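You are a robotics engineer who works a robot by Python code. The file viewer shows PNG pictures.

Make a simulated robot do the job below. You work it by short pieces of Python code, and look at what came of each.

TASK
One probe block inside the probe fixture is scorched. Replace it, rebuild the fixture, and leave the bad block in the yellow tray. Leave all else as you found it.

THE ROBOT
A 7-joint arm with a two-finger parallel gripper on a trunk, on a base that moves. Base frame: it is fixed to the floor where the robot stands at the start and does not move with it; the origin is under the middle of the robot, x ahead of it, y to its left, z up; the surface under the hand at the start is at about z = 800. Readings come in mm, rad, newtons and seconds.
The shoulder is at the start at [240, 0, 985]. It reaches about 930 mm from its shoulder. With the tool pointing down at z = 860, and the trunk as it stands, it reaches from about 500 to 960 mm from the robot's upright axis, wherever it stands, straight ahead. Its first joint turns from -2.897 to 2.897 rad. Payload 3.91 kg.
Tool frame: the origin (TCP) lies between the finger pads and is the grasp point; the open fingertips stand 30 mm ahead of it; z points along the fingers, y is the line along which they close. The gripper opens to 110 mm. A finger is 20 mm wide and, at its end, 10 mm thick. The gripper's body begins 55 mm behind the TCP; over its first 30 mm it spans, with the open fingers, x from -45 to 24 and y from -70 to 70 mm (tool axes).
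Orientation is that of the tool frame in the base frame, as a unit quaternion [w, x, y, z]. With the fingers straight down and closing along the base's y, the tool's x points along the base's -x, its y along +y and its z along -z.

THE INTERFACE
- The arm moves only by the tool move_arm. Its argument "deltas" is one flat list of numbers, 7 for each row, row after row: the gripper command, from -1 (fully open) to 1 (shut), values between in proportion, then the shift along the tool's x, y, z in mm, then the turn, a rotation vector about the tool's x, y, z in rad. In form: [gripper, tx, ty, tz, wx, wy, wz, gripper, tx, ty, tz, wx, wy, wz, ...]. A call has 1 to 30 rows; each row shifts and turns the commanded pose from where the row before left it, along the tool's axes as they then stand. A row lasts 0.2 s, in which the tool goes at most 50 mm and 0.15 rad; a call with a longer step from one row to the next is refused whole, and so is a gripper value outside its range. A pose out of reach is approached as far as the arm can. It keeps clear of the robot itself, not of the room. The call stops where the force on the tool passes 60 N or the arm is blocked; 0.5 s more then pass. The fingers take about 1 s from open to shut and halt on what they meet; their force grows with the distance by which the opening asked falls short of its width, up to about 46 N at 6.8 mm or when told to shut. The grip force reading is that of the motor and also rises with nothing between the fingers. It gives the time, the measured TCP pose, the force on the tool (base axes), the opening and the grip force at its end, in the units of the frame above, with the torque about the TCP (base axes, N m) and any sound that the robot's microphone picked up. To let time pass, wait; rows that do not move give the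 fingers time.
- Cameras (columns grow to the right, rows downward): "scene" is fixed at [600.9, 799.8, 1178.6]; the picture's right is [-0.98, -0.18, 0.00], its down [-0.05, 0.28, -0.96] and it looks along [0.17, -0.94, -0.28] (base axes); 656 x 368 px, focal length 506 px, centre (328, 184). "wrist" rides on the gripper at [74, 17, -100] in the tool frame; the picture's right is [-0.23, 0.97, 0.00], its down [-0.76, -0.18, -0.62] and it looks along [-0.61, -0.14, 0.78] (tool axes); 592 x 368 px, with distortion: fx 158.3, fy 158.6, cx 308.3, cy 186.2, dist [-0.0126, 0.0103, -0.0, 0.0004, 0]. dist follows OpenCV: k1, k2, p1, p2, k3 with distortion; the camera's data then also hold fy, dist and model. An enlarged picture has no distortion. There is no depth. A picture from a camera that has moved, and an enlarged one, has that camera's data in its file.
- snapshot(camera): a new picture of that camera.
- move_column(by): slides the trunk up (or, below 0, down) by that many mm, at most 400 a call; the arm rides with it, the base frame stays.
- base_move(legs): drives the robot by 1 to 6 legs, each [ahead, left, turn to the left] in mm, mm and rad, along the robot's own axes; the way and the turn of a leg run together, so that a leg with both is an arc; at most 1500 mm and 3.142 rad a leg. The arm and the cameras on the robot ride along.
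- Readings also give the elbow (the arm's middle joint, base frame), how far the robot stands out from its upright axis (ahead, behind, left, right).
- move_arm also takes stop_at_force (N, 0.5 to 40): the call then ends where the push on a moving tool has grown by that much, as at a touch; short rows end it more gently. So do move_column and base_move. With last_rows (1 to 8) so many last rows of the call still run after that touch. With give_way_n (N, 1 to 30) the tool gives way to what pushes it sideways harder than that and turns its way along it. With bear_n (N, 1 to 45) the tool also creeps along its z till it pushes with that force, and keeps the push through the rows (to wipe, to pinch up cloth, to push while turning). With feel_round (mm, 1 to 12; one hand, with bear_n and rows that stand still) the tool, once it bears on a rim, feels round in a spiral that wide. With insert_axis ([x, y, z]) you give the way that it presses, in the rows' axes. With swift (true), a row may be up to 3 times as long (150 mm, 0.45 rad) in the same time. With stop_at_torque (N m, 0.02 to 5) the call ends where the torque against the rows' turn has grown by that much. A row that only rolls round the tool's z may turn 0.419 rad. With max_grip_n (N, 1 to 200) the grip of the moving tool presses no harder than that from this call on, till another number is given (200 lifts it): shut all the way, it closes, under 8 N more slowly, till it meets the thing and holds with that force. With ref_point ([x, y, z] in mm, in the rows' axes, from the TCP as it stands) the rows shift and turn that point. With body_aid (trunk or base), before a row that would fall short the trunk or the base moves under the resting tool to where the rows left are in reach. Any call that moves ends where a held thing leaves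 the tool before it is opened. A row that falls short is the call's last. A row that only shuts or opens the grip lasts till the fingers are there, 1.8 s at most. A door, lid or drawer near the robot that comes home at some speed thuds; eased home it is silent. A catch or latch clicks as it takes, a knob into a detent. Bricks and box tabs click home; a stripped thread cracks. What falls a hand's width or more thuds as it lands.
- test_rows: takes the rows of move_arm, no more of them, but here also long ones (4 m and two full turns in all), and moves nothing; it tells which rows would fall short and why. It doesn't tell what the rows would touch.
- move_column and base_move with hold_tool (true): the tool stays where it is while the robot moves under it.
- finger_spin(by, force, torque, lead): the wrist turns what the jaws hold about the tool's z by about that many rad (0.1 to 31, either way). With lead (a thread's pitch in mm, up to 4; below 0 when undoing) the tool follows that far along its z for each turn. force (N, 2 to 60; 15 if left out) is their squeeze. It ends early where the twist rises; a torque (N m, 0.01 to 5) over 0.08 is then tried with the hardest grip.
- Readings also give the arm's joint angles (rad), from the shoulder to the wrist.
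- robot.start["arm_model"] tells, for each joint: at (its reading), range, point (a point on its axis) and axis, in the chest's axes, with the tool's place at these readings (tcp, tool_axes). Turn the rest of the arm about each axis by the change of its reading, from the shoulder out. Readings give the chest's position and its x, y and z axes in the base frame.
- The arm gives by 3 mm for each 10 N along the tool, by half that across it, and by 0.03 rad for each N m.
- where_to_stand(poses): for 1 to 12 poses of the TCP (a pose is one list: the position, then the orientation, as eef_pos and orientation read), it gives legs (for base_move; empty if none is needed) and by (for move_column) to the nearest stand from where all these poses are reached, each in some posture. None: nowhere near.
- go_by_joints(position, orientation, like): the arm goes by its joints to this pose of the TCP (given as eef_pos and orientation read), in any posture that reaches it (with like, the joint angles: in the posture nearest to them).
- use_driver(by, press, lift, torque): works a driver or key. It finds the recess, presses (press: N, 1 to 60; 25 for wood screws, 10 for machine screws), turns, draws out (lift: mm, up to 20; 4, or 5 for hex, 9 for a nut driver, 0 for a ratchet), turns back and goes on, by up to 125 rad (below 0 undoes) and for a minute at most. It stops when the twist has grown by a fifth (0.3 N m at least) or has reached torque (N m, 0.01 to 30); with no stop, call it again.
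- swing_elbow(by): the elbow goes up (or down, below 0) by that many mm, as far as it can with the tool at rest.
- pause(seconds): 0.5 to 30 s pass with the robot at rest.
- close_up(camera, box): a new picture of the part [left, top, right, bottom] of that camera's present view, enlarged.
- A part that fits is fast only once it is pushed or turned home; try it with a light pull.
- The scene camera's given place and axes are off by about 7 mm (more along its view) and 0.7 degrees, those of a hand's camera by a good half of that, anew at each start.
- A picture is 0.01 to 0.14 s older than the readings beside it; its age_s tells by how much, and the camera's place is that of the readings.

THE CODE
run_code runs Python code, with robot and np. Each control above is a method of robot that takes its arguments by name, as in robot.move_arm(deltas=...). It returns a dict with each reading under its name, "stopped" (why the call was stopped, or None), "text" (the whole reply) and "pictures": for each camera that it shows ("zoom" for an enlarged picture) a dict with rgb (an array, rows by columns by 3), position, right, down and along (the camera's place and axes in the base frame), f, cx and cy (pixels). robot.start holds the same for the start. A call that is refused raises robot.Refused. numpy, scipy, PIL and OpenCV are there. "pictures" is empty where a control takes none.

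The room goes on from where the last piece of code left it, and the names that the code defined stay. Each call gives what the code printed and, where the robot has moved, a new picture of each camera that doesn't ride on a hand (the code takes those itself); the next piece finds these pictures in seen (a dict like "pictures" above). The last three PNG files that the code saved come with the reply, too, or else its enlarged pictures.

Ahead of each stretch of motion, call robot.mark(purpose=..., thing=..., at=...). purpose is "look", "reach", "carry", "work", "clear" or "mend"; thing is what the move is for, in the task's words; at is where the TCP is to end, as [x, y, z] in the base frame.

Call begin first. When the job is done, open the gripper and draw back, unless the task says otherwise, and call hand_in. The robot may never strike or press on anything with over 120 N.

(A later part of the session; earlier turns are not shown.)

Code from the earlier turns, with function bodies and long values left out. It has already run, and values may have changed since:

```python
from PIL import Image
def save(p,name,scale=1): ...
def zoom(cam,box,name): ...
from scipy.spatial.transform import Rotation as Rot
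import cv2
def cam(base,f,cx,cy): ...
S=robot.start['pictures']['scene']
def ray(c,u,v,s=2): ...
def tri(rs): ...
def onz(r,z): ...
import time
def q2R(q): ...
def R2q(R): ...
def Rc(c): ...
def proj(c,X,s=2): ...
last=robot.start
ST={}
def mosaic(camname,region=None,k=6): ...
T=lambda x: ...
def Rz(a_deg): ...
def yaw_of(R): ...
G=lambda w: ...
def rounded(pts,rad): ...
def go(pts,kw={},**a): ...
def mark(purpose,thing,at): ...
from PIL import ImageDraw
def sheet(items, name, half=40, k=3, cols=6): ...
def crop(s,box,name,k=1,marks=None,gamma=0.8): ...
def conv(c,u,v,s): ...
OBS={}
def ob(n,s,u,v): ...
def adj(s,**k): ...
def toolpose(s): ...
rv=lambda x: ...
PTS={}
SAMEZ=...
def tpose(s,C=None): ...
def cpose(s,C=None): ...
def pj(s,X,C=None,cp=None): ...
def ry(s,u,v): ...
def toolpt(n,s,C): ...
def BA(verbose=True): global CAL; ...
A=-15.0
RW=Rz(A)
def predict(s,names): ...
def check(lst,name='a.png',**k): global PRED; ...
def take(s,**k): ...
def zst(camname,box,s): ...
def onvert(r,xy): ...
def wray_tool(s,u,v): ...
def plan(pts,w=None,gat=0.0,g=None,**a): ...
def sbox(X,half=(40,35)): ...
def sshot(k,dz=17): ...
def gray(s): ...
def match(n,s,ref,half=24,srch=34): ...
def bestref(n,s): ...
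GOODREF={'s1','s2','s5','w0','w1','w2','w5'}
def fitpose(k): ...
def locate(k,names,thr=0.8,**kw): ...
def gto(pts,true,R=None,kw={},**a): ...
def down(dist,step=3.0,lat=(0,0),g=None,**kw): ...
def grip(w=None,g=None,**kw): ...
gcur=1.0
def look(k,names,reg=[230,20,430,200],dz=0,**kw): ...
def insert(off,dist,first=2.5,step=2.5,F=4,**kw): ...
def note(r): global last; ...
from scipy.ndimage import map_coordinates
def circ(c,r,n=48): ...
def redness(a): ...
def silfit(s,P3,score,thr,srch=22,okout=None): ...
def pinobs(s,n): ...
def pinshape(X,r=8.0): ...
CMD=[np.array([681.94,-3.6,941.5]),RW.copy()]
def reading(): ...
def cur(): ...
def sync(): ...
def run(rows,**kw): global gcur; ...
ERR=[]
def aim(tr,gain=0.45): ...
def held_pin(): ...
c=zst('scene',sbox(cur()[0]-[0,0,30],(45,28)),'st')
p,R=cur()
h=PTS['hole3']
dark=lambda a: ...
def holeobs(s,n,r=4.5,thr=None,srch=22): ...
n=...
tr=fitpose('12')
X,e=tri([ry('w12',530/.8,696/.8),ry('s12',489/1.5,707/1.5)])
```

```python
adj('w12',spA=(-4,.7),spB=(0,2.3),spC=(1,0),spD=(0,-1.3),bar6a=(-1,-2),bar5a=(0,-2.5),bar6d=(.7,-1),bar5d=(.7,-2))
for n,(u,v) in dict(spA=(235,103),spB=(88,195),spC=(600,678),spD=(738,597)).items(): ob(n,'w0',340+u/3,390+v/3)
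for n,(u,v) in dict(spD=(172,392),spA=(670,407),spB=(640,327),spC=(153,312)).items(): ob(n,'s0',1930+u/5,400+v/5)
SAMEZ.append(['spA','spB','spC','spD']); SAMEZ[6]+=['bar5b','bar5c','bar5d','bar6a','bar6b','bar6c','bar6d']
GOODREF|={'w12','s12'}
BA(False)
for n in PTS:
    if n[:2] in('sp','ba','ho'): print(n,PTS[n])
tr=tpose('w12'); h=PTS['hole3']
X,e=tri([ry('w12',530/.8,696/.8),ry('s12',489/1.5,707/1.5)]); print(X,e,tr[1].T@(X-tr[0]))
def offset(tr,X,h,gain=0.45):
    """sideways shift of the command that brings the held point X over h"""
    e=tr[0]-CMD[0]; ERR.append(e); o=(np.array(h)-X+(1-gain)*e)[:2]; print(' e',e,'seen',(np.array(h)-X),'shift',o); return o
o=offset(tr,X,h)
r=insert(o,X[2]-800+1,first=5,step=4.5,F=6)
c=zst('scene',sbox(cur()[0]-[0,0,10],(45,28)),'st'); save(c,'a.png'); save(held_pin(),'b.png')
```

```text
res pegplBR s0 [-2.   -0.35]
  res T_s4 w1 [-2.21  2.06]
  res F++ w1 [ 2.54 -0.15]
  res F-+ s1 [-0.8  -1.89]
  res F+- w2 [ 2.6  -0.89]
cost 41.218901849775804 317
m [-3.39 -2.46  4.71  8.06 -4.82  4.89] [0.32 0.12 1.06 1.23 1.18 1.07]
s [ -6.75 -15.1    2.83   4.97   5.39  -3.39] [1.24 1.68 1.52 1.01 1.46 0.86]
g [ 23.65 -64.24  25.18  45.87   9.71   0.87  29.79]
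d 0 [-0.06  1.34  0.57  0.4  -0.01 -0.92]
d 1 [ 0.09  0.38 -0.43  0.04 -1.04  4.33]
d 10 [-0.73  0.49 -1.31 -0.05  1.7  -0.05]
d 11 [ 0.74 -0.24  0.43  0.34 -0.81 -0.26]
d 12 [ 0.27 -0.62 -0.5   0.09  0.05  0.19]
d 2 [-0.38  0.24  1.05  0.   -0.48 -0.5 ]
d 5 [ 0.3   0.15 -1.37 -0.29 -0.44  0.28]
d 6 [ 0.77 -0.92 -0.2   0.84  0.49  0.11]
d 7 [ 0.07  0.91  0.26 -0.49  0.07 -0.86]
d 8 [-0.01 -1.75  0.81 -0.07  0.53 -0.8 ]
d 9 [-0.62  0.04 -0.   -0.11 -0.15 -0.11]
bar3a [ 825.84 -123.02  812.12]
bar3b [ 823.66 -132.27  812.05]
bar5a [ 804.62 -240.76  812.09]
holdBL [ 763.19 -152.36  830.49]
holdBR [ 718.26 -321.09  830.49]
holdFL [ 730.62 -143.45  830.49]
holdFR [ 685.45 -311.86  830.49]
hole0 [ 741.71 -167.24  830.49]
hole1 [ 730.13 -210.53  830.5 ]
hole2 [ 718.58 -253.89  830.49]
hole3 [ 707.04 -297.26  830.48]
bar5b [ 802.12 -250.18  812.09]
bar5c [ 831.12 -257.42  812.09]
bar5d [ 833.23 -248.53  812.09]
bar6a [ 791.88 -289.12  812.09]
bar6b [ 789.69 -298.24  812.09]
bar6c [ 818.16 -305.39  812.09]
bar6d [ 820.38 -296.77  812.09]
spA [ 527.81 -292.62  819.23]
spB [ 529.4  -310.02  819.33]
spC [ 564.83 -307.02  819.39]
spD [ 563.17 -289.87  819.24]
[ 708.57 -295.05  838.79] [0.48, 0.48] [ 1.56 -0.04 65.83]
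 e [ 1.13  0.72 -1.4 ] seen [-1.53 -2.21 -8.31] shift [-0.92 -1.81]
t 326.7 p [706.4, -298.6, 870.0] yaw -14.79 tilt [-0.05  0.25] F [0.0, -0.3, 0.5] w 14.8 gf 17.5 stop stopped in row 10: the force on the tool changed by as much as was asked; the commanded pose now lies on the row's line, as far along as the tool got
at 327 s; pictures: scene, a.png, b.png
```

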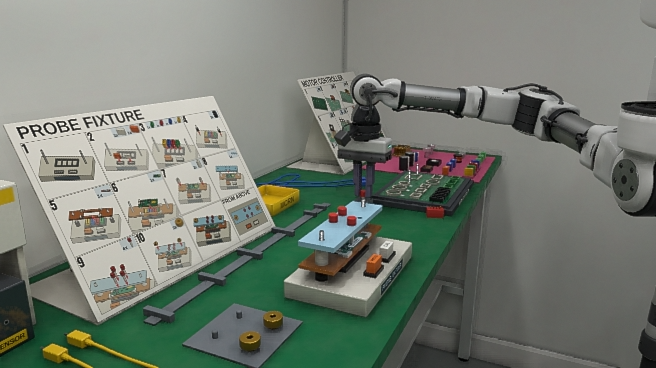

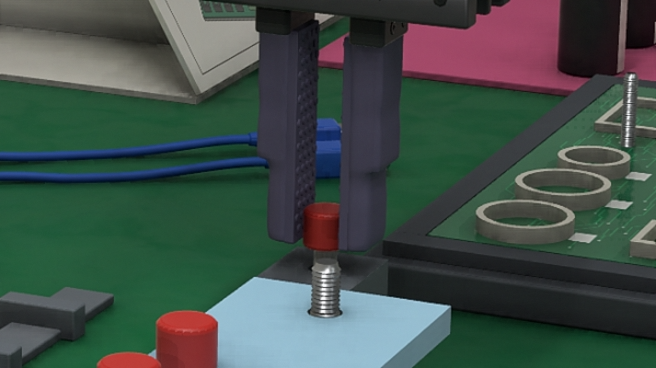

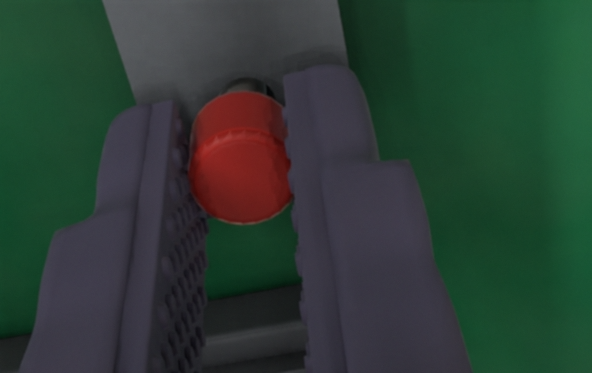

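```python
_fitpose=fitpose
PINS=['pinFR','pinBR','pinFL','pinBL']; inplate=['pinBR','pinFL','pinBL']
def tipshot(k):
    b=sbox(cur()[0]+[0,0,65],(54.67,30.67)); b=[int(x) for x in b]; b[2]=b[0]+109; b[3]=b[1]+61; ST['s'+k]=mosaic('scene',b)
def take_pin(k,name,thing='red pin of the probe fixture'):
    p,R=cur(); n=PTS[name]
    mark('clear',thing,[p[0],p[1],p[2]+25]); grip(22)
    mark('reach',thing,[n[0],n[1],926])
    go([[p[0],p[1],962],[n[0],n[1],962],[n[0],n[1],941.5]],R=RW,rad=[65,20],v0=(12,60),v1=(10,50))
    ST['w'+k]=mosaic('wrist',[250,80,400,200]); tipshot(k); locate(k,[])
    for m in inplate: pinobs('w'+k,m)
    assert (name,'w'+k) in OBS
    tr=fitpose(k); c=aim(tr); assert np.linalg.norm((n-tr[0])[:2])<4
    go([[n[0]+c[0],n[1]+c[1],936],[n[0]+c[0],n[1]+c[1],926.2]],R=RW,v=45,rad=4)
    r=grip(g=1,max_grip_n=20); assert 13.5<r['width']<16.5; inplate.remove(name)
def carry_pin(k,hole,names):
    p,R=cur(); h=PTS[hole]
    mark('carry','red pin of the probe fixture',[h[0],h[1],870])
    go([[p[0],p[1],1000],[h[0],h[1],1000],[h[0],h[1],904]],R=RW,rad=[28,60],v0=(38,70),v1=(12,50))
    ST['w'+k]=mosaic('wrist',[230,20,430,200]); sshot(k,-15); locate(k,['bar5a','bar5b','bar6a','bar6b','bar3a','bar3b'],thr=.9)
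    for m in names: holeobs('w'+k,m,4.85)
    tr=fitpose(k); return tr
def pin_in_hand(k,tr):
    s='w'+k; X=tr[0]+tr[1]@np.array([0,0,20.0])
    m=silfit(s,pinshape(X),redness,0.1); uv=pj(s,X)+m[0][:2]; Xt=onz(wray_tool(s,*uv),20.0); print(' head in tool',Xt,m); return Xt
pin_in_hand('12',tpose('w12'))
take_pin('13','pinBR')
tr=carry_pin('14','hole2',['hole0','hole1','hole2']); Xt=pin_in_hand('14',tr)
crop('w14',[300,500,900,1080],'a.png',1.2,marks=[pj('w14',tr[0]+tr[1]@(Xt+[0,0,46]))])
```

```text
head in tool [-0.49 -0.34 20.  ] (array([-1.53,  3.31,  1.16]), 95, 0.5372695763296191)
t 327.8 p [706.3, -298.6, 870.0] yaw -14.79 tilt [-0.05  0.25] F [0.1, 0.0, 0.9] w 24.8 gf 0.1 stop None {'mean force': [0.02, 0.1, -0.02]}
t 330.8 p [710.3, -11.4, 942.8] yaw -14.79 tilt [-0.05  0.25] F [0.0, 0.1, -0.3] w 21.6 gf 0.0 stop None 
fit 13 d [ 0.76  0.25 -0.51 -0.14 -0.18 -0.09] sd [0.26 1.18 0.3 ] res {'T_s1': 0.1, 'T_s2': 0.2, 'T_s3': 0.1, 'T_s4': 0.3}
 true [711.06 -11.15 942.29] yaw -14.81 tilt [0.03 0.16]
  pinBR (array([-1.25,  1.72,  0.14]), 114, 0.33525316652026915)
  pinFL (array([-2.35,  2.29,  0.02]), 107, 0.2223155523450689)
  pinBL (array([-2.25,  2.39, -0.01]), 120, 0.3185709095980363)
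fit 13 d [ 1.01  0.33 -0.59  0.54 -2.61 -0.43] sd [0.09 0.12 0.16] res {'T_s1': 0.4, 'T_s2': 0.2, 'T_s3': 0.6, 'T_s4': 0.5, 'pinBR': 0.4, 'pinFL': 0.7, 'pinBL': 0.5}
 true [711.31 -11.07 942.21] yaw -14.83 tilt [0.17 0.2 ]
 e [-0.34  1.6   0.71]
t 331.8 p [711.6, -13.1, 926.8] yaw -14.79 tilt [-0.05  0.25] F [0.2, 0.3, 0.7] w 21.6 gf 0.1 stop None 
t 332.9 p [711.9, -11.7, 926.1] yaw -14.79 tilt [-0.05  0.25] F [1.0, -0.2, 0.2] w 14.8 gf 17.6 stop None {'mean force': [0.06, 0.2, 0.03]}
t 336.3 p [717.2, -255.6, 904.5] yaw -14.79 tilt [-0.05  0.25] F [0.6, 0.6, -0.1] w 14.8 gf 18.0 stop None 
not matched [('bar3a', None), ('bar3b', None)]
fit 14 d [-0.09  1.06 -0.06  0.4   0.86 -0.41] sd [0.12 0.29 0.21] res {'T_s1': 0.2, 'T_s2': 0.2, 'T_s3': 0.1, 'T_s4': 0.2, 'bar5a': 0.4, 'bar5b': 0.5, 'bar6a': 1.1, 'bar6b': 0.8}
 true [ 717.11 -254.54  904.44] yaw -14.76 tilt [0.02 0.23]
  hole0 (array([ 0.03,  4.02, -0.42]), 120, 0.1115468939495519)
  hole1 (array([ 0.68,  2.85, -0.25]), 120, 0.06684240852163824)
  hole2 (array([1.16, 1.89, 0.01]), 98, 0.1148364660498842)
fit 14 d [-0.15  1.48  0.05 -0.39  0.34 -3.  ] sd [0.1  0.16 0.15] res {'T_s1': 0.0, 'T_s2': 0.3, 'T_s3': 0.1, 'T_s4': 0.3, 'bar5a': 1.0, 'bar5b': 0.2, 'bar6a': 1.2, 'bar6b': 0.7, 'hole0': 0.2, 'hole1': 0.6, 'hole2': 0.6}
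 true [ 717.05 -254.12  904.55] yaw -14.91 tilt [0.05 0.19]
 head in tool [-0.67 -0.25 20.  ] (array([-0.66,  4.24,  0.29]), 89, 0.4818813907070939)
at 336 s; pictures: scene, a.png
```

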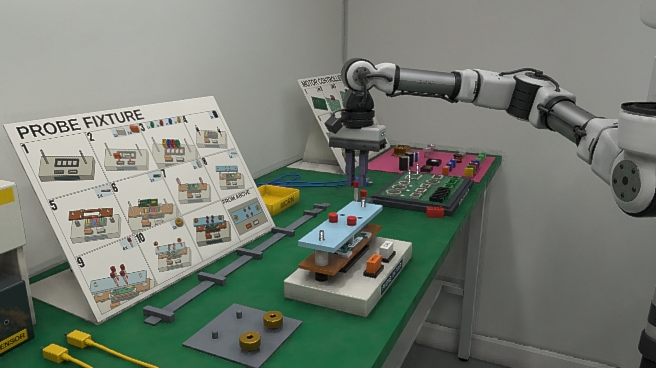

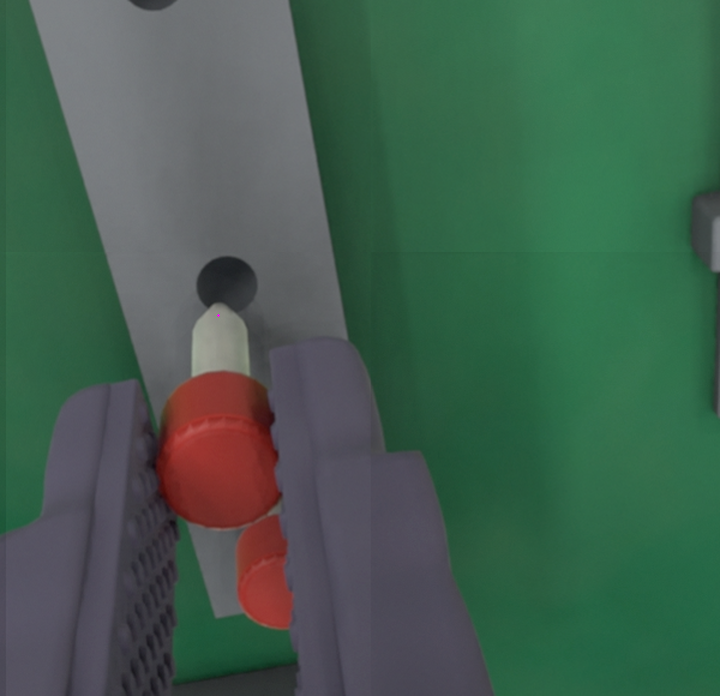

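```python
def put_pin(tr,Xt,hole):
    X=tr[0]+tr[1]@(Xt+[.5,0.1,46.5]); o=offset(tr,X,PTS[hole]); assert np.linalg.norm(o)<4.5
    r=insert(o,X[2]-803.5+1.5,first=4.5,step=4.5,F=6); assert r['eef_pos'][2]<873,'not down'
put_pin(tr,Xt,'hole2')
take_pin('15','pinFL')
tr=carry_pin('16','hole1',['hole0','hole1']); Xt=pin_in_hand('16',tr)
crop('w16',[300,500,900,1080],'a.png',1.2,marks=[pj('w16',tr[0]+tr[1]@(Xt+[0,0,46]))])
```

```text
e [-1.53 -0.23  0.55] seen [ 1.66  0.14 -7.57] shift [0.82 0.01]
t 338.6 p [718.7, -253.8, 869.9] yaw -14.79 tilt [-0.05  0.25] F [0.4, -0.4, 2.8] w 14.8 gf 18.2 stop None 
t 339.3 p [718.3, -253.9, 869.3] yaw -14.79 tilt [0.02 0.16] F [0.0, -0.2, 0.5] w 21.8 gf 0.1 stop None {'mean force': [0.68, -0.08, 2.22]}
t 342.4 p [688.1, 30.9, 942.5] yaw -14.79 tilt [0. 0.] F [-1.0, -0.1, -0.5] w 21.8 gf 0.0 stop None 
fit 15 d [ 0.37 -0.1   0.3  -0.01 -0.1  -0.12] sd [0.23 1.14 0.31] res {'T_s1': 0.2, 'T_s2': 0.1, 'T_s3': 0.2, 'T_s4': 0.2}
 true [688.47  30.8  942.8 ] yaw -14.84 tilt [0.14 0.17]
  pinFL (array([-0.91,  1.55,  0.39]), 107, 0.19738020828159508)
  pinBL (array([0.03, 1.62, 0.24]), 120, 0.41953175599439924)
fit 15 d [ 0.46  0.07  0.29  0.57 -0.96  0.29] sd [0.09 0.2  0.17] res {'T_s1': 0.3, 'T_s2': 0.3, 'T_s3': 0.3, 'T_s4': 0.1, 'pinFL': 0.8, 'pinBL': 0.4}
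 true [688.56  30.97 942.79] yaw -14.81 tilt [0.19 0.21]
 e [-1.43  0.66  1.29]
t 343.4 p [690.2, 30.2, 926.2] yaw -14.79 tilt [0. 0.] F [-0.1, 0.2, 0.0] w 21.8 gf 0.0 stop None 
t 344.4 p [690.2, 30.2, 926.1] yaw -14.79 tilt [0.09 0.07] F [0.8, -0.6, -0.4] w 14.9 gf 17.3 stop None {'mean force': [0.01, 0.2, 0.0]}
t 347.8 p [730.3, -209.9, 905.9] yaw -14.79 tilt [0. 0.] F [-0.4, 0.7, 0.0] w 14.9 gf 18.0 stop None 
not matched [('bar6a', 0.9), ('bar3a', None), ('bar3b', None)]
fit 16 d [-0.08  0.24 -0.29  0.45 -0.18  0.44] sd [0.13 0.38 0.23] res {'T_s1': 0.3, 'T_s2': 0.2, 'T_s3': 0.0, 'T_s4': 0.2, 'bar5a': 1.0, 'bar5b': 0.7, 'bar6b': 0.5}
 true [ 730.22 -209.66  905.61] yaw -14.79 tilt [0.05 0.19]
  hole0 (array([ 0.21,  2.2 , -0.18]), 120, 0.09369342036628264)
  hole1 (array([ 0.71,  1.5 , -0.14]), 87, 0.07463091704830621)
fit 16 d [-0.09  0.57 -0.19 -0.11 -0.81 -0.79] sd [0.1  0.19 0.17] res {'T_s1': 0.2, 'T_s2': 0.2, 'T_s3': 0.1, 'T_s4': 0.3, 'bar5a': 1.5, 'bar5b': 0.4, 'bar6b': 0.5, 'hole0': 0.4, 'hole1': 0.4}
 true [ 730.21 -209.33  905.71] yaw -14.87 tilt [0.09 0.16]
 head in tool [-0.88 -0.16 20.  ] (array([ 0.32,  5.3 , -0.14]), 85, 0.42930390184082906)
at 348 s; pictures: scene, a.png
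```

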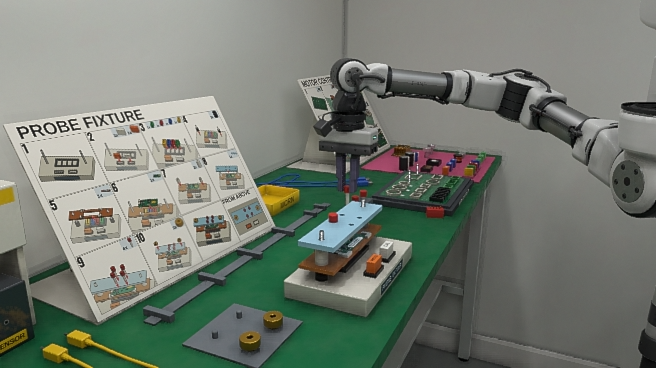

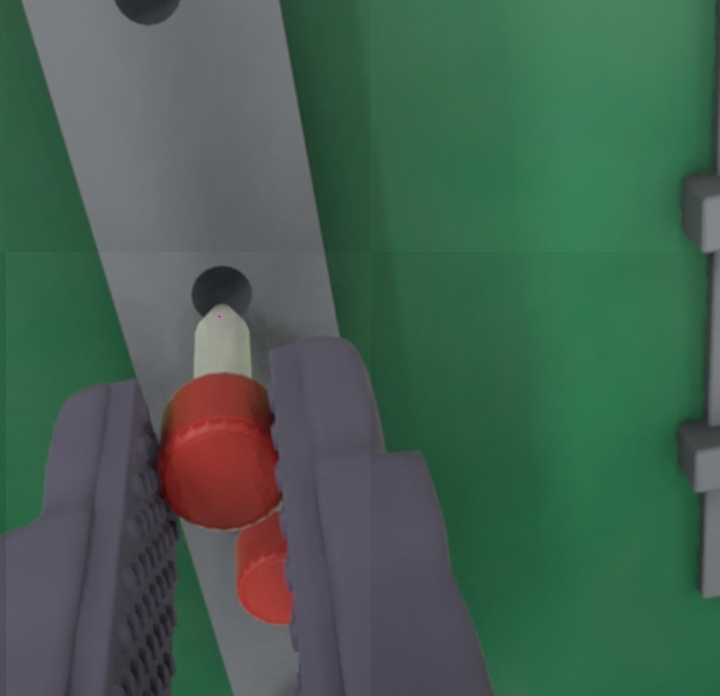

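```python
put_pin(tr,Xt,'hole1')
take_pin('17','pinBL')
tr=carry_pin('18','hole0',['hole0']); Xt=pin_in_hand('18',tr)
save(ST['w18'],'a.png',.7); save(ST['w17'],'b.png',1)
```

```text
e [0.07 1.2  1.71] seen [-0.02 -1.03 -8.71] shift [ 0.02 -0.37]
t 350.6 p [729.6, -209.6, 870.9] yaw -14.79 tilt [0.09 0.07] F [0.5, 0.8, 0.6] w 14.9 gf 17.3 stop stopped in row 10: the force on the tool changed by as much as was asked; the commanded pose now lies on the row's line, as far along as the tool got 
t 351.9 p [729.5, -209.5, 870.8] yaw -14.79 tilt [0.09 0.07] F [-0.4, 0.1, -0.5] w 21.9 gf 0.0 stop None {'mean force': [0.08, 0.24, 0.04]}
t 354.7 p [721.0, 22.5, 941.2] yaw -14.79 tilt [0.09 0.07] F [0.3, 0.1, 0.4] w 21.9 gf 0.0 stop None 
fit 17 d [ 0.38 -0.12  0.67  0.03 -0.03 -0.07] sd [0.27 1.15 0.31] res {'T_s1': 0.1, 'T_s2': 0.1, 'T_s3': 0.2, 'T_s4': 0.2}
 true [721.38  22.38 941.87] yaw -14.82 tilt [0.05 0.18]
  pinBL (array([-0.1 ,  3.03,  0.01]), 120, 0.3819325103130698)
fit 17 d [ 0.48  0.27  0.69  0.81 -1.45  0.26] sd [0.11 0.24 0.17] res {'T_s1': 0.5, 'T_s2': 0.2, 'T_s3': 0.4, 'T_s4': 0.2, 'pinBL': 0.8}
 true [721.48  22.77 941.89] yaw -14.81 tilt [0.13 0.23]
 e [0.56 0.67 0.39]
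t 355.7 p [720.0, 20.8, 926.4] yaw -14.79 tilt [0.09 0.07] F [0.1, -0.7, 0.8] w 21.9 gf 0.0 stop None 
t 356.8 p [720.0, 20.8, 926.4] yaw -14.79 tilt [0.09 0.07] F [0.1, -0.2, 0.1] w 14.9 gf 17.5 stop None {'mean force': [-0.2, 0.01, 0.11]}
t 360.0 p [738.5, -167.4, 904.5] yaw -14.79 tilt [0.09 0.07] F [0.5, 0.2, -0.4] w 14.9 gf 17.8 stop None 
not matched [('bar6a', 0.82)]
fit 18 d [ 1.63  0.75 -0.24  0.08  0.29 -1.13] sd [0.11 0.2  0.16] res {'T_s1': 0.2, 'T_s2': 0.3, 'T_s3': 0.0, 'T_s4': 0.4, 'bar5a': 2.0, 'bar5b': 0.7, 'bar6b': 0.3, 'bar3a': 1.0, 'bar3b': 1.6}
 true [ 740.13 -166.65  904.26] yaw -14.85 tilt [0.09 0.19]
  hole0 (array([ 0.15,  0.79, -0.02]), 89, 0.1319719141950123)
fit 18 d [ 1.63  0.8  -0.25 -0.03  0.21 -1.36] sd [0.1  0.18 0.15] res {'T_s1': 0.3, 'T_s2': 0.3, 'T_s3': 0.1, 'T_s4': 0.3, 'bar5a': 2.0, 'bar5b': 0.7, 'bar6b': 0.4, 'bar3a': 1.0, 'bar3b': 1.6, 'hole0': 0.6}
 true [ 740.13 -166.6   904.25] yaw -14.87 tilt [0.1  0.18]
 head in tool [-0.72 -0.19 20.  ] (array([-0.14,  4.42,  0.07]), 93, 0.4436462449781704)
at 360 s; pictures: scene, a.png, b.png
```

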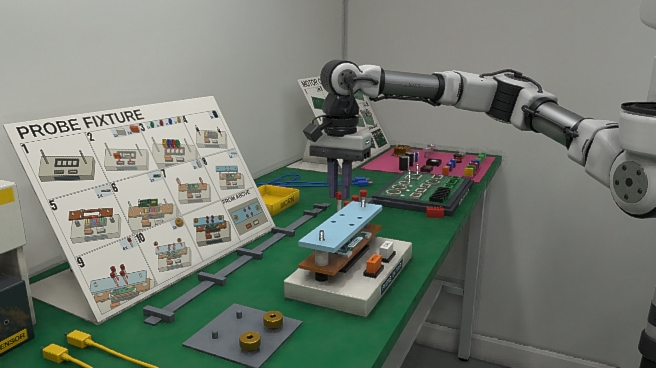

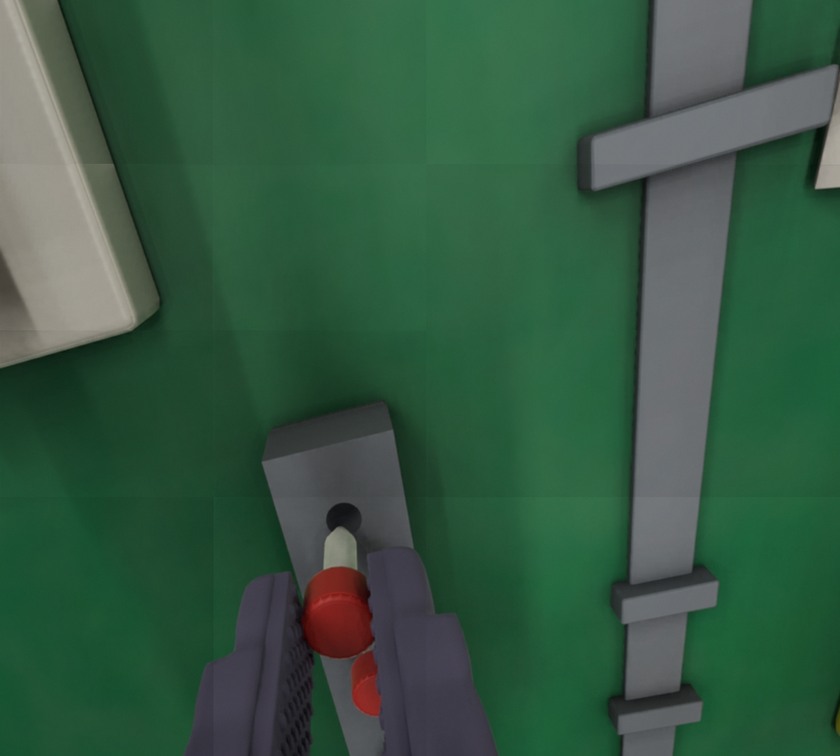

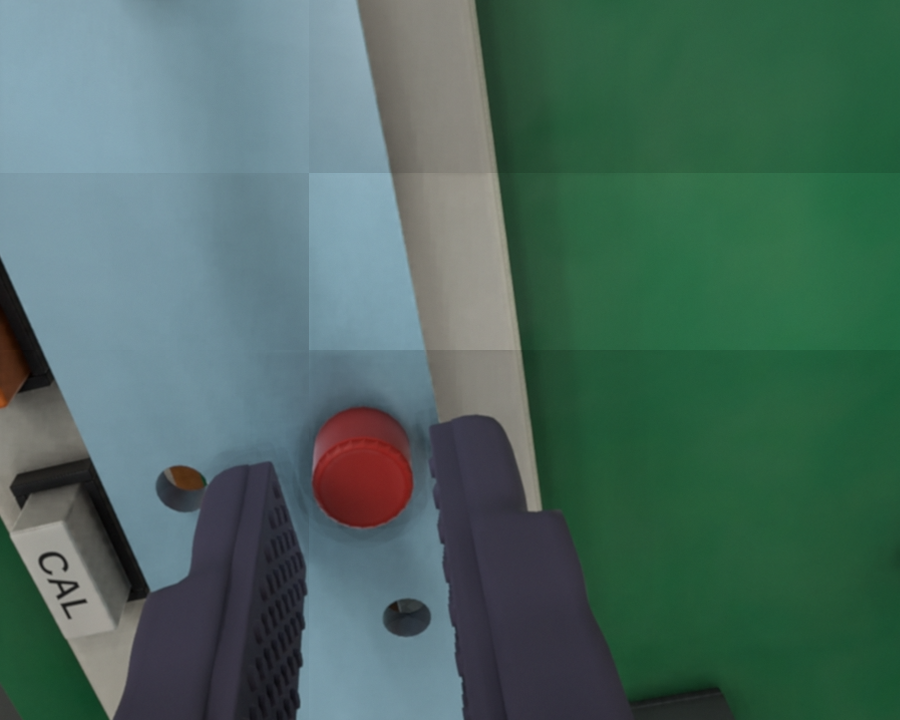

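```python
put_pin(tr,Xt,'hole0')
a=np.radians(A); Uv=np.array([np.cos(a),np.sin(a),0]); Vv=np.array([-np.sin(a),np.cos(a),0])
O=(PTS['nutL']+PTS['nutR'])/2*np.array([1,1,0]); d=PTS['nutL']-PTS['nutR']; print(O,np.degrees(np.arctan2(-d[0],d[1])),np.linalg.norm(d))
def W(u,v,z): return O+u*Uv+v*Vv+np.array([0,0,z])
def UV(X): X=np.array(X)-O; return np.stack([X@Uv,X@Vv,X[...,2]],-1)
def ortho(s,z,ur,vr,k=4,name=None,grid=10,gamma=.8,marks=None):
    """top view: right = -v, up = +u"""
    vv,uu=np.meshgrid(vr[1]-(np.arange(int((vr[1]-vr[0])*k))+.5)/k,ur[1]-(np.arange(int((ur[1]-ur[0])*k))+.5)/k)
    X=O+uu[...,None]*Uv+vv[...,None]*Vv+np.array([0,0,z]); q=pj(s,X)
    a=cv2.remap(ST[s]['rgb'],(q[...,0]-.5).astype(np.float32),(q[...,1]-.5).astype(np.float32),cv2.INTER_CUBIC)
    im=Image.fromarray((255*(a/255.)**gamma).astype(np.uint8)); d=ImageDraw.Draw(im)
    if grid:
        for v in np.arange(np.ceil(vr[0]/grid)*grid,vr[1],grid):
            x=(vr[1]-v)*k; d.line([x,0,x,6],fill=(255,255,0)); d.text((x+2,6),'%d'%v,fill=(255,255,0))
        for u in np.arange(np.ceil(ur[0]/grid)*grid,ur[1],grid):
            y=(ur[1]-u)*k; d.line([0,y,6,y],fill=(255,255,0)); d.text((8,y-5),'%d'%u,fill=(255,255,0))
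    if marks is not None:
        for u,v in marks: x,y=(vr[1]-v)*k,(ur[1]-u)*k; d.ellipse([x-1.5,y-1.5,x+1.5,y+1.5],fill=(255,0,255))
    if name: im.save(name)
    return im
for n in sorted(PTS): print(n,UV(PTS[n]),end='; ')
ortho('s0',812.1,(110,260),(-340,360),2.2,'a.png',grid=20)
ortho('w1',812.1,(110,330),(-340,60),3,'b.png',grid=20)
ST['sp']=cam(S,506,328,184); ST['sp'].update(rgb=S['rgb'],tp=ST['s0']['tp'],tR=ST['s0']['tR'],width=110)
```

```text
e [-1.59  0.63  0.25] seen [ 1.62 -0.65 -7.26] shift [ 0.74 -0.3 ]
t 362.6 p [742.3, -166.7, 870.1] yaw -14.79 tilt [0.09 0.07] F [0.2, -0.4, 1.0] w 14.9 gf 18.1 stop stopped in row 9: the force on the tool changed by as much as was asked; the commanded pose now lies on the row's line, as far along as the tool got 
[703.27  18.65   0.  ] -14.846724368469225 170.06122891980206
bar3a [ 155.05 -105.12  812.12]; bar3b [ 155.35 -114.61  812.05]; bar5a [ 165.04 -224.34  812.09]; bar5b [ 165.06 -234.08  812.09]; bar5c [ 194.94 -233.58  812.09]; bar5d [ 194.68 -224.44  812.09]; bar6a [ 165.25 -274.35  812.09]; bar6b [ 165.49 -283.73  812.09]; bar6c [ 194.84 -283.26  812.09]; bar6d [ 194.75 -274.36  812.09]; blueBL [ 28.62 104.8  893.81]; blueBR [  29.05 -105.04  893.77]; blueFL [-28.96 104.83 893.8 ]; blueFR [ -28.71 -105.06  893.78]; brownBL [ 28.65 104.25 855.49]; brownFL [-28.8  104.66 855.48]; brownFR [ -28.35 -104.67  855.5 ]; holdBL [ 102.13 -149.68  830.49]; holdBR [ 102.41 -324.28  830.49]; holdFL [  68.37 -149.5   830.49]; holdFR [  68.33 -323.86  830.49]; hole0 [  85.24 -169.6   830.49]; hole1 [  85.26 -214.42  830.5 ]; hole2 [  85.32 -259.29  830.49]; hole3 [  85.4  -304.17  830.48]; nutL [ -0.23  85.03 909.81]; nutR [  0.23 -85.03 909.78]; pegBL [ 74.5  249.67 813.78]; pegBR [ 74.6  194.68 813.84]; pegFL [ 19.7  249.27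 813.82]; pegFR [ 19.74 194.48 813.79]; pegplBL [104.05 279.05 803.61]; pegplBR [104.42 164.98 803.7 ]; pegplFL [-10.18 278.82 803.67]; pegplFR [ -9.73 164.96 803.67]; pinBL [ 16.15   7.9  906.21]; pinBR [ 16.21 -28.08 906.26]; pinFL [-15.84   7.82 906.19]; pinFR [-15.84 -28.15 906.25]; spA [ -88.92 -346.08  819.23]; spB [ -82.88 -362.47  819.33]; spC [ -49.44 -350.41  819.39]; spD [ -55.47 -334.27  819.24];
at 363 s; pictures: scene, a.png, b.png
```

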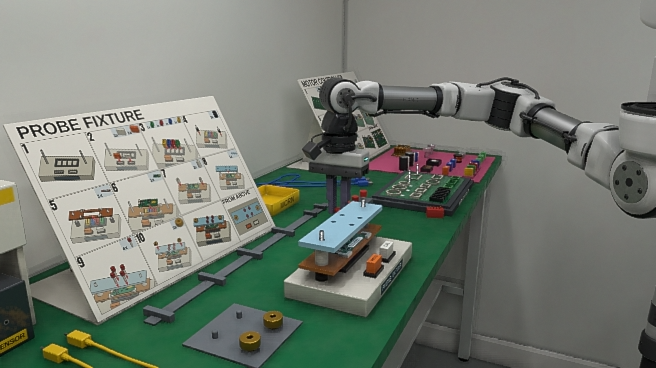

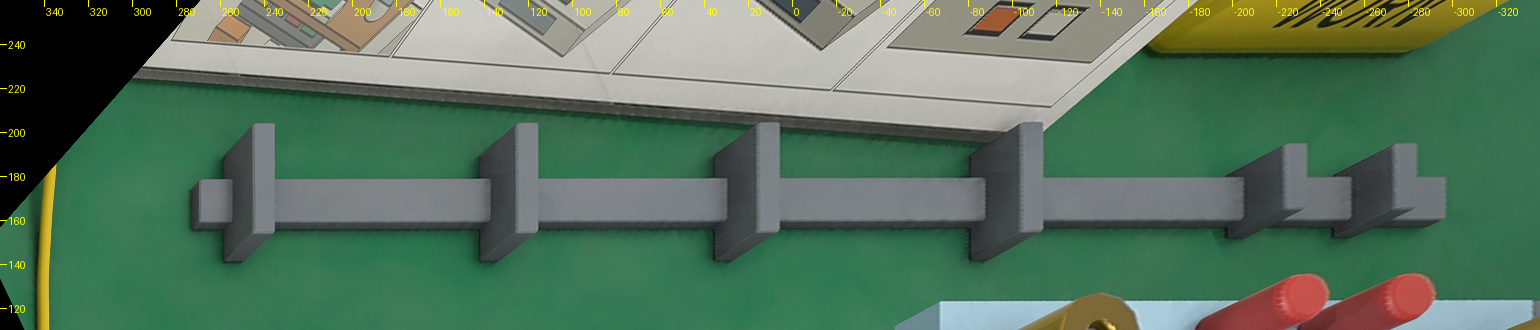

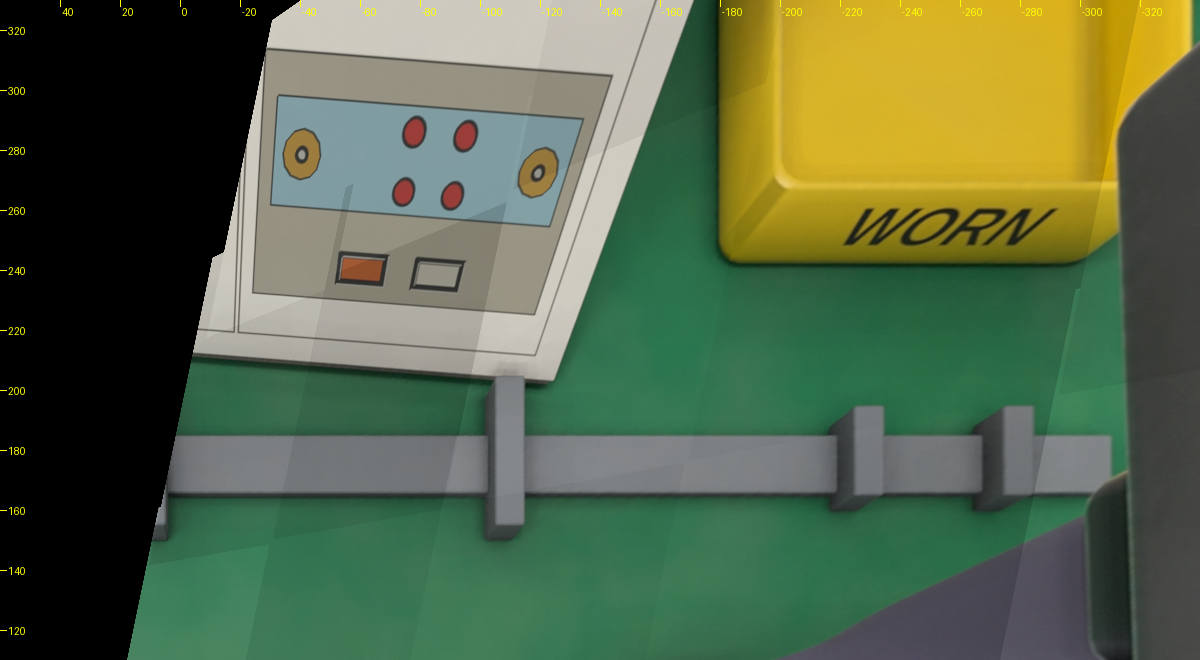

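```python
zc=cam(S,2480.5,808.9,-4.9)
a1,e1=tri([ry('w18',815/.7,189/.7),ry('w1',1307*2,358*2),ry('w2',1231/.8,572/.8)])
a2,e2=tri([ry('w1',1462*2,317*2),ry('s0',*conv(zc,925,224,'s0'))])
a3,e3=tri([ry('w1',1578*2,93*2),ry('s0',*conv(zc,716,320,'s0'))])
a4,e4=tri([ry('w1',1585/2+1706/2+0*1,0+1)]*1+[ry('s0',*conv(zc,922,123,'s0'))]) if False else (None,None)
a5,e5=tri([ry('w1',1510*2,354*2),ry('s0',*conv(zc,922,123,'s0'))])
a6,e6=tri([ry('w1',1357*2,335*2),ry('s0',*conv(zc,1029,353,'s0'))])
for a_,e_ in((a1,e1),(a2,e2),(a3,e3),(a5,e5),(a6,e6)): print(UV(a_),e_)
bl=onz(ry('sp',100.5,321),a1[2]); print(UV(bl))
Pn=UV(np.array([a1,a2,a3,a5,a6,bl])); co=np.linalg.lstsq(np.c_[np.ones(6),Pn[:,1],Pn[:,2]-800],Pn[:,0],rcond=None)[0]; print(co.tolist(),np.c_[np.ones(6),Pn[:,1],Pn[:,2]-800]@co-Pn[:,0])
poster=lambda v,z: co[0]+co[1]*v+co[2]*(z-800)
for v in(-125,-50,-20,180): print(v,[round(poster(v,z),1) for z in(806,812,822,840,895,930)])
for uv in((170,180),(165,-40),(180,-254),(290,-240)):
    print(uv,W(*uv,842),robot.where_to_stand(poses=[[*map(float,W(*uv,842)),*map(float,R2q(RW))]])['text'])
```

```text
[ 206.78 -126.53  807.09] [0.18, 0.37, 0.24]
[ 235.59 -104.02  850.33] [0.13, 0.13]
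[240.33 -36.92 850.58] [0.03, 0.03]
[ 243.5  -115.86  867.84] [0.14, 0.14]
[ 217.75 -114.14  821.6 ] [0.15, 0.15]
[237.54 288.46 807.09]
[212.47668188393405, 0.0726732392703775, 0.5955828348331346] [ 0.73 -0.69 -0.42  0.96 -0.7   0.12]
-125 [np.float64(207.0), np.float64(210.5), np.float64(216.5), np.float64(227.2), np.float64(260.0), np.float64(280.8)]
-50 [np.float64(212.4), np.float64(216.0), np.float64(221.9), np.float64(232.7), np.float64(265.4), np.float64(286.3)]
-20 [np.float64(214.6), np.float64(218.2), np.float64(224.1), np.float64(234.8), np.float64(267.6), np.float64(288.4)]
180 [np.float64(229.1), np.float64(232.7), np.float64(238.7), np.float64(249.4), np.float64(282.1), np.float64(303.0)]
(170, 180) [914.07 148.52 842.  ] legs: [[150.0, 0.0, 0.0]]
by: 0.0
(165, -40) [852.3  -62.69 842.  ] legs: [[75.0, 0.0, 0.0]]
by: 0.0
(180, -254) [ 811.4  -273.28  842.  ] legs: [[75.0, 0.0, 0.0]]
by: 0.0
(290, -240) [ 921.27 -288.23  842.  ] legs: [[150.0, -75.0, 0.0]]
by: 0.0
at 363 s; pictures: scene
```

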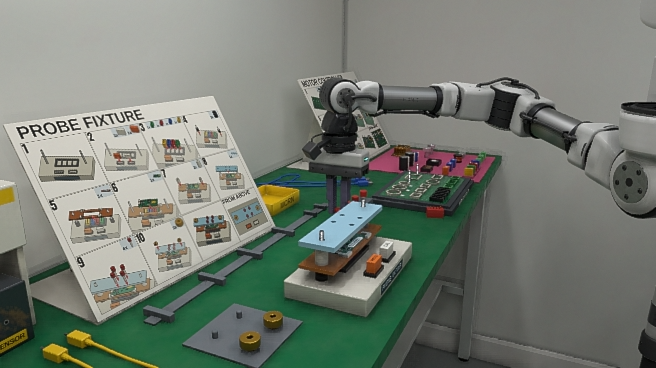

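```python
def test(pts,R=RW):
    p,R0=cur(); rows=[]
    for x in pts:
        rows+=[gcur,*(R0.T@(np.array(x)-p)),*Rot.from_matrix(R0.T@R).as_rotvec()]; p=np.array(x); R0=R
    return robot.test_rows(deltas=[float(x) for x in rows])['text']
p,_=cur()
for uvz in((170,180,840),(165,-40,838),(180,-254,838),(290,-240,838),(270,-230,838),(75,250,845),(105,0,832)):
    X=W(*uvz); print(uvz,X,np.hypot(X[0]+4,X[1]),test([[p[0],p[1],980],[X[0],X[1],950],X]))
print(UV(onz(ry('w0',0*2+92,95*2),800)),UV(onz(ry('w0',1740*2,146*2),800)),onz(ry('w0',900*2,120*2),800))
```

```text
(170, 180, 840) [914.07 148.52 840.  ] 930.001723902433 every row is in reach
(165, -40, 838) [852.3  -62.69 838.  ] 858.5885227149225 every row is in reach
(180, -254, 838) [ 811.4  -273.28  838.  ] 859.9755411204499 every row is in reach
(290, -240, 838) [ 921.27 -288.23  838.  ] 969.1273342408722 would fall short: row 2, 3 (row 2: the arm is stretched; short by 39.0 mm and 0.0 rad; no clear posture reaches the last pose from here; it does with the base 100.0 mm ahead and 0.0 to the left; it does with the tool turned by [-0.14, -0.506, 0.0] rad about the base axes; with body_aid the robot looks for a place from which the rows are in reach)
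(270, -230, 838) [ 904.54 -273.39  838.  ] 948.7862632638717 would fall short: row 2, 3 (row 2: the arm is stretched; short by 16.0 mm and 0.0 rad; another posture of the arm reaches the last pose; with body_aid the robot looks for a place from which the rows are in reach)
(75, 250, 845) [840.42 240.72 845.  ] 878.0616990298415 every row is in reach
(105, 0, 832) [804.69  -8.53 832.  ] 808.7387637886848 every row is in reach
[-128.61 -403.42  800.  ] [-130.13  359.79  800.  ] [570.94  25.49 800.  ]
at 363 s; pictures: scene
```

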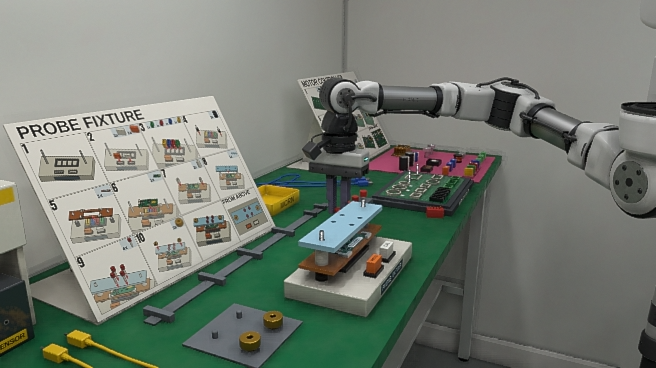

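```python
A=-14.85; RW=Rz(A); a=np.radians(A); Uv=np.array([np.cos(a),np.sin(a),0]); Vv=np.array([-np.sin(a),np.cos(a),0])
p,R=cur(); n=W(0,0,930)
mark('clear','red pin of the probe fixture',[p[0],p[1],p[2]+25]); grip(22)
mark('reach','blue top plate of the probe fixture',W(0,0,910.3))
go([[p[0],p[1],962],W(0,0,962),W(0,0,931)],R=RW,w=70,gat=.35,rad=[55,28],v0=(12,60),v1=(10,50))
ST['w19']=mosaic('wrist',[190,0,470,220]); sshot('19',0); tr=locate('19',['bar3a','bar3b','holdBL','holdFL','hole0'],thr=.85)
for n in PINS: PTS['h'+n]=np.r_[PTS[n][:2],893.8]
PTS['postL']=np.r_[PTS['nutL'][:2],907.5]; PTS['postR']=np.r_[PTS['nutR'][:2],907.5]
check([('w19',['postL','postR','hpinFL','hpinBL','hpinFR','hpinBR','blueFR','blueBR']),('s19',['postL','postR','blueBL','blueFL'])],half=50,k=2)
save(ST['w19'],'b.png',.6)
```

```text
t 363.8 p [742.3, -166.7, 870.0] yaw -14.79 tilt [0.09 0.07] F [0.0, 0.4, -0.1] w 25.7 gf 0.1 stop None {'mean force': [-0.02, -0.05, 0.11]}
t 366.4 p [702.9, 19.2, 932.0] yaw -14.86 tilt [ 0.07 -0.09] F [0.0, 0.0, -1.1] w 70.1 gf 0.1 stop None 
not matched [('holdBL', 0.34), ('hole0', 0.34)]
fit 19 d [ 0.31 -1.1   0.5   1.37 -1.76  0.44] sd [0.17 0.7  0.27] res {'T_s1': 0.4, 'T_s2': 0.2, 'T_s3': 0.2, 'T_s4': 0.4, 'bar3a': 0.8, 'bar3b': 0.6, 'holdFL': 5.8}
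 true [703.21  18.1  932.5 ] yaw -14.81 tilt [0.14 0.08]
at 366 s; pictures: scene, a.png, b.png
```

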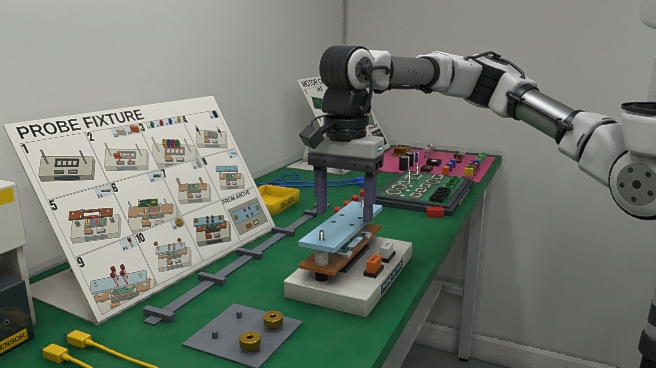

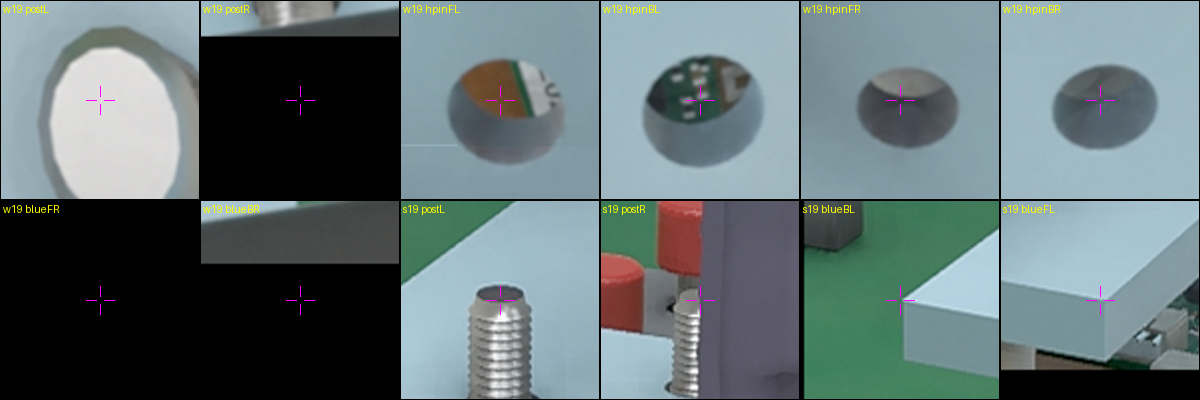

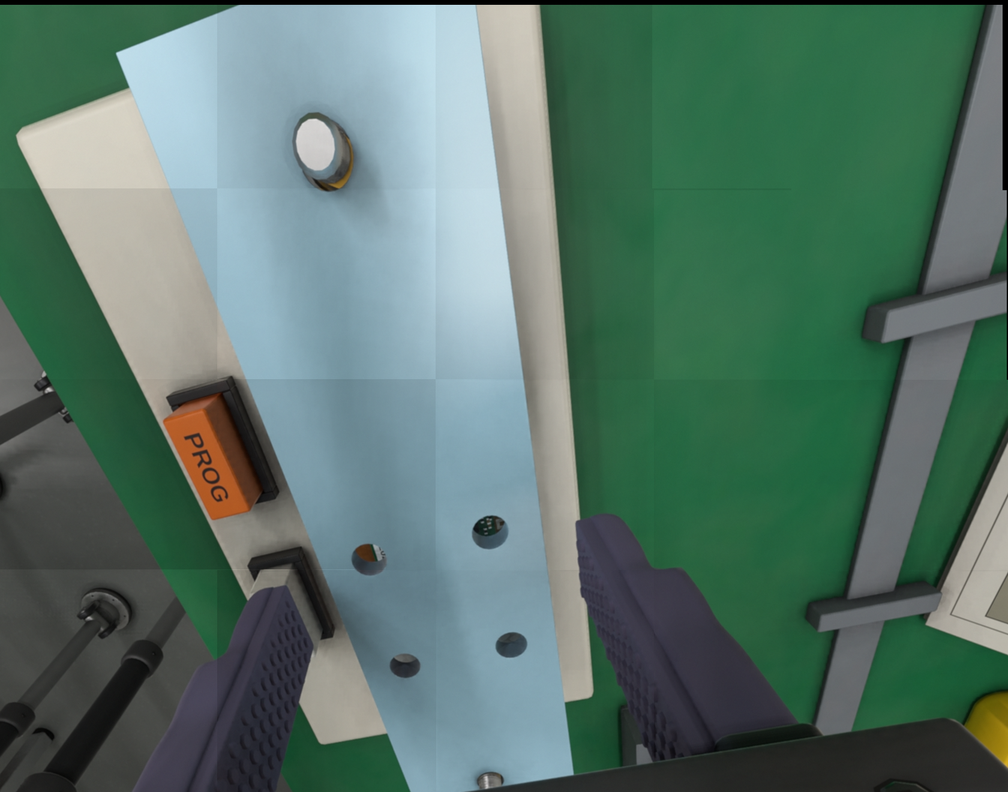

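```python
OBS.pop(('holdFL','w19'))
take('w19',postL=(7.3,17.5)); take('s19',postL=(0,-3))
for n,d in dict(hpinFL=(3.5,6),hpinBL=(1.5,5.5),hpinFR=(4,4),hpinBR=(2.5,3.5)).items(): print(n,UV(onz(ry('w19',*(PRED[(n,'w19')]+d)),893.8)))
# the pins have left the plate: their old views stay valid, later ones are not taken
def addpt(name,s,u,v,z,others,half=30,thr=.85):
    PTS[name]=onz(ry(s,u,v),z); ob(name,s,u,v)
    for it in range(2):
        for o in others:
            m=match(name,o,s,half=half,srch=34 if it==0 else 10)
            if m and m[1]>thr: OBS[(name,o)]=m[0]
            else: OBS.pop((name,o),None)
        rs=[ry(o,*uv) for (n,o),uv in OBS.items() if n==name]
        if len(rs)>1: PTS[name],e=tri(rs)
        else: e=None
    print(name,UV(PTS[name]),[o for (n,o) in OBS if n==name],e)
addpt('prog','w19',209/.6,468/.6,848,['w11','w1','w0','w15','w13'],half=36,thr=.7)
addpt('cal','w11',181/.7,552/.7,848,['w1','w2','w0','w15','w17'],half=30,thr=.7)
for n,(u,v) in dict(bar2a=(885,308),bar2b=(880,342)).items(): addpt(n,'w19',u/.6,v/.6,812.1,['w8','w11'],half=22)
SAMEZ[6]+=['bar2a','bar2b']
addpt('baseFL','w19',17/.6,134/.6,828,['w8','w0'],half=24,thr=.7)
addpt('baseBR','w19',593/.6,697/.6,828,['w11','w1','w2','w18'],half=24,thr=.7)
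addpt('baseFR','w19',320/.6,744/.6,828,['w1','w2'],half=24,thr=.7)
GOODREF|={'w19','w11'}
t=time.time(); BA(False); print(time.time()-t)
for n in('postL','nutL','nutR','prog','cal','bar2a','baseFL','baseBR','baseFR'): print(n,UV(PTS[n]))
print(UV(tpose('w19')[0]),UV(CMD[0]))
```

```text
hpinFL [-15.6    6.74 893.8 ]
hpinBL [ 16.25   6.93 893.8 ]
hpinFR [-15.45 -29.14 893.8 ]
hpinBR [ 16.45 -28.97 893.8 ]
prog [-63.03  30.02 854.53] ['w19', 'w11', 'w0', 'w15', 'w1'] [1.09, 0.21, 0.13, 0.77, 0.04]
cal [-63.9  -29.37 854.05] ['w11', 'w1', 'w2', 'w0', 'w17'] [0.08, 0.1, 0.23, 0.29, 0.51]
bar2a [155.63  14.15 808.68] ['w19', 'w8'] [0.12, 0.12]
bar2b [155.84   4.27 809.85] ['w19', 'w8'] [0.03, 0.03]
baseFL [-83.4  113.58 827.7 ] ['w19', 'w8', 'w0'] [0.98, 0.51, 0.54]
baseBR [  49.59 -114.48  828.58] ['w19', 'w11', 'w1', 'w2', 'w18'] [0.54, 0.29, 0.19, 0.16, 0.24]
baseFR [ -82.61 -112.17  831.44] ['w19', 'w1', 'w2'] [0.41, 0.26, 0.16]
  res pegplBR s0 [-1.98 -0.41]
  res T_s4 w1 [-2.21  2.42]
  res F++ w1 [ 2.55 -0.23]
  res F-+ s1 [-0.81 -1.87]
  res F+- w2 [ 2.49 -0.8 ]
cost 61.27406517479339 465
m [-3.36 -2.43  4.59  8.31 -5.    5.23] [0.3  0.11 1.05 1.02 1.08 0.99]
s [ -6.8  -14.42   3.3    4.7    5.69  -3.74] [1.12 1.52 1.38 0.84 1.3  0.78]
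g [ 23.66 -64.33  25.2   45.9    9.72   0.91  29.8 ]
d 0 [-0.31  1.17  0.62  0.28  0.12 -0.69]
d 1 [-0.13  0.09 -0.43  0.63 -0.64  4.83]
d 10 [-0.8   0.6  -1.42 -0.08  1.78 -0.05]
d 11 [ 0.49 -0.46  0.44  0.28 -0.58 -0.39]
d 12 [ 0.05 -1.12 -0.54  0.18  0.26  1.06]
d 13 [ 0.81  0.09 -0.62  0.17 -0.91 -0.27]
d 14 [-0.38  0.99 -0.06 -0.25  0.37 -1.48]
d 15 [ 0.24 -0.32  0.17 -0.28 -0.01  0.73]
d 16 [-0.29  0.17 -0.27 -0.08 -0.25  0.06]
d 17 [ 0.32 -0.13  0.62 -0.33 -0.27  1.09]
d 18 [ 1.37  0.55 -0.25  0.07  0.34 -0.55]
d 19 [ 0.04  0.11  0.85  0.23 -2.18 -1.3 ]
d 2 [-0.63  0.    1.05  0.42 -0.07 -0.14]
d 5 [ 0.2   0.19 -1.44 -0.43 -0.24  0.28]
d 6 [ 0.67 -0.89 -0.31  0.75  0.63  0.13]
d 7 [-0.03  0.94  0.15 -0.58  0.2  -0.84]
d 8 [-0.16 -1.89  0.81 -0.46  0.88 -0.76]
d 9 [-0.68  0.15 -0.1  -0.15 -0.07 -0.1 ]
45.450092792510986
postL [ -0.09  84.83 908.22]
nutL [ -0.12  84.84 909.76]
nutR [ -0.18 -85.34 909.73]
prog [-63.46  30.01 854.09]
cal [-64.08 -29.65 854.22]
bar2a [153.68  15.58 811.74]
baseFL [-83.6  113.9  827.79]
baseBR [  49.37 -114.85  828.05]
baseFR [ -84.23 -113.47  829.01]
[ -0.49   0.55 932.85] [  0.  -0. 931.]
at 366 s; pictures: none, as the robot has not moved
```

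```python
O=(PTS['nutL']+PTS['nutR'])/2*np.array([1,1,0]); d=PTS['nutL']-PTS['nutR']; print(O,np.degrees(np.arctan2(-d[0],d[1])))
PTS['postR']=np.r_[PTS['nutR'][:2],PTS['postL'][2]]
c=aim(tpose('w19'))
go([W(0,0,910.0)+[c[0],c[1],0]],R=RW,v=50)
r=grip(g=1,max_grip_n=40); assert 55<r['width']<60
mark('carry','blue top plate of the probe fixture',W(168,177,838))
r=down(-30,4,stop_at_force=14)
ST['w20']=mosaic('wrist',[200,0,400,220]); sshot('20',0); tr=locate('20',['prog','cal','bar2a','bar2b','baseFL'],thr=.75)
save(ST['w20'],'a.png',.7); save(ST['s20'],'b.png',1.3)
```

```text
[703.06  18.45   0.  ] -14.870603070935239
 e [-0.33  0.66  1.85]
t 367.4 p [704.1, 19.1, 912.6] yaw -14.86 tilt [ 0.07 -0.09] F [-0.5, -0.1, -0.1] w 70.1 gf 0.1 stop None 
t 368.4 p [704.1, 19.1, 912.5] yaw -14.86 tilt [ 0.07 -0.09] F [0.0, -0.5, 0.1] w 57.4 gf 35.9 stop None {'mean force': [-0.07, -0.09, -0.07]}
t 370.5 p [702.1, 19.7, 940.9] yaw -14.86 tilt [ 0.07 -0.09] F [0.7, 0.1, -0.6] w 57.4 gf 36.1 stop None 
not matched [('cal', None), ('bar2a', None), ('bar2b', None), ('baseFL', None)]
fit 20 d [ 0.14 -0.27  0.08  0.25 -1.7  -0.25] sd [0.13 0.25 0.17] res {'T_s1': 0.1, 'T_s2': 0.1, 'T_s3': 0.3, 'T_s4': 0.2, 'prog': 0.5}
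 true [702.24  19.43 940.98] yaw -14.90 tilt [0.18 0.06]
at 371 s; pictures: scene, a.png, b.png
```

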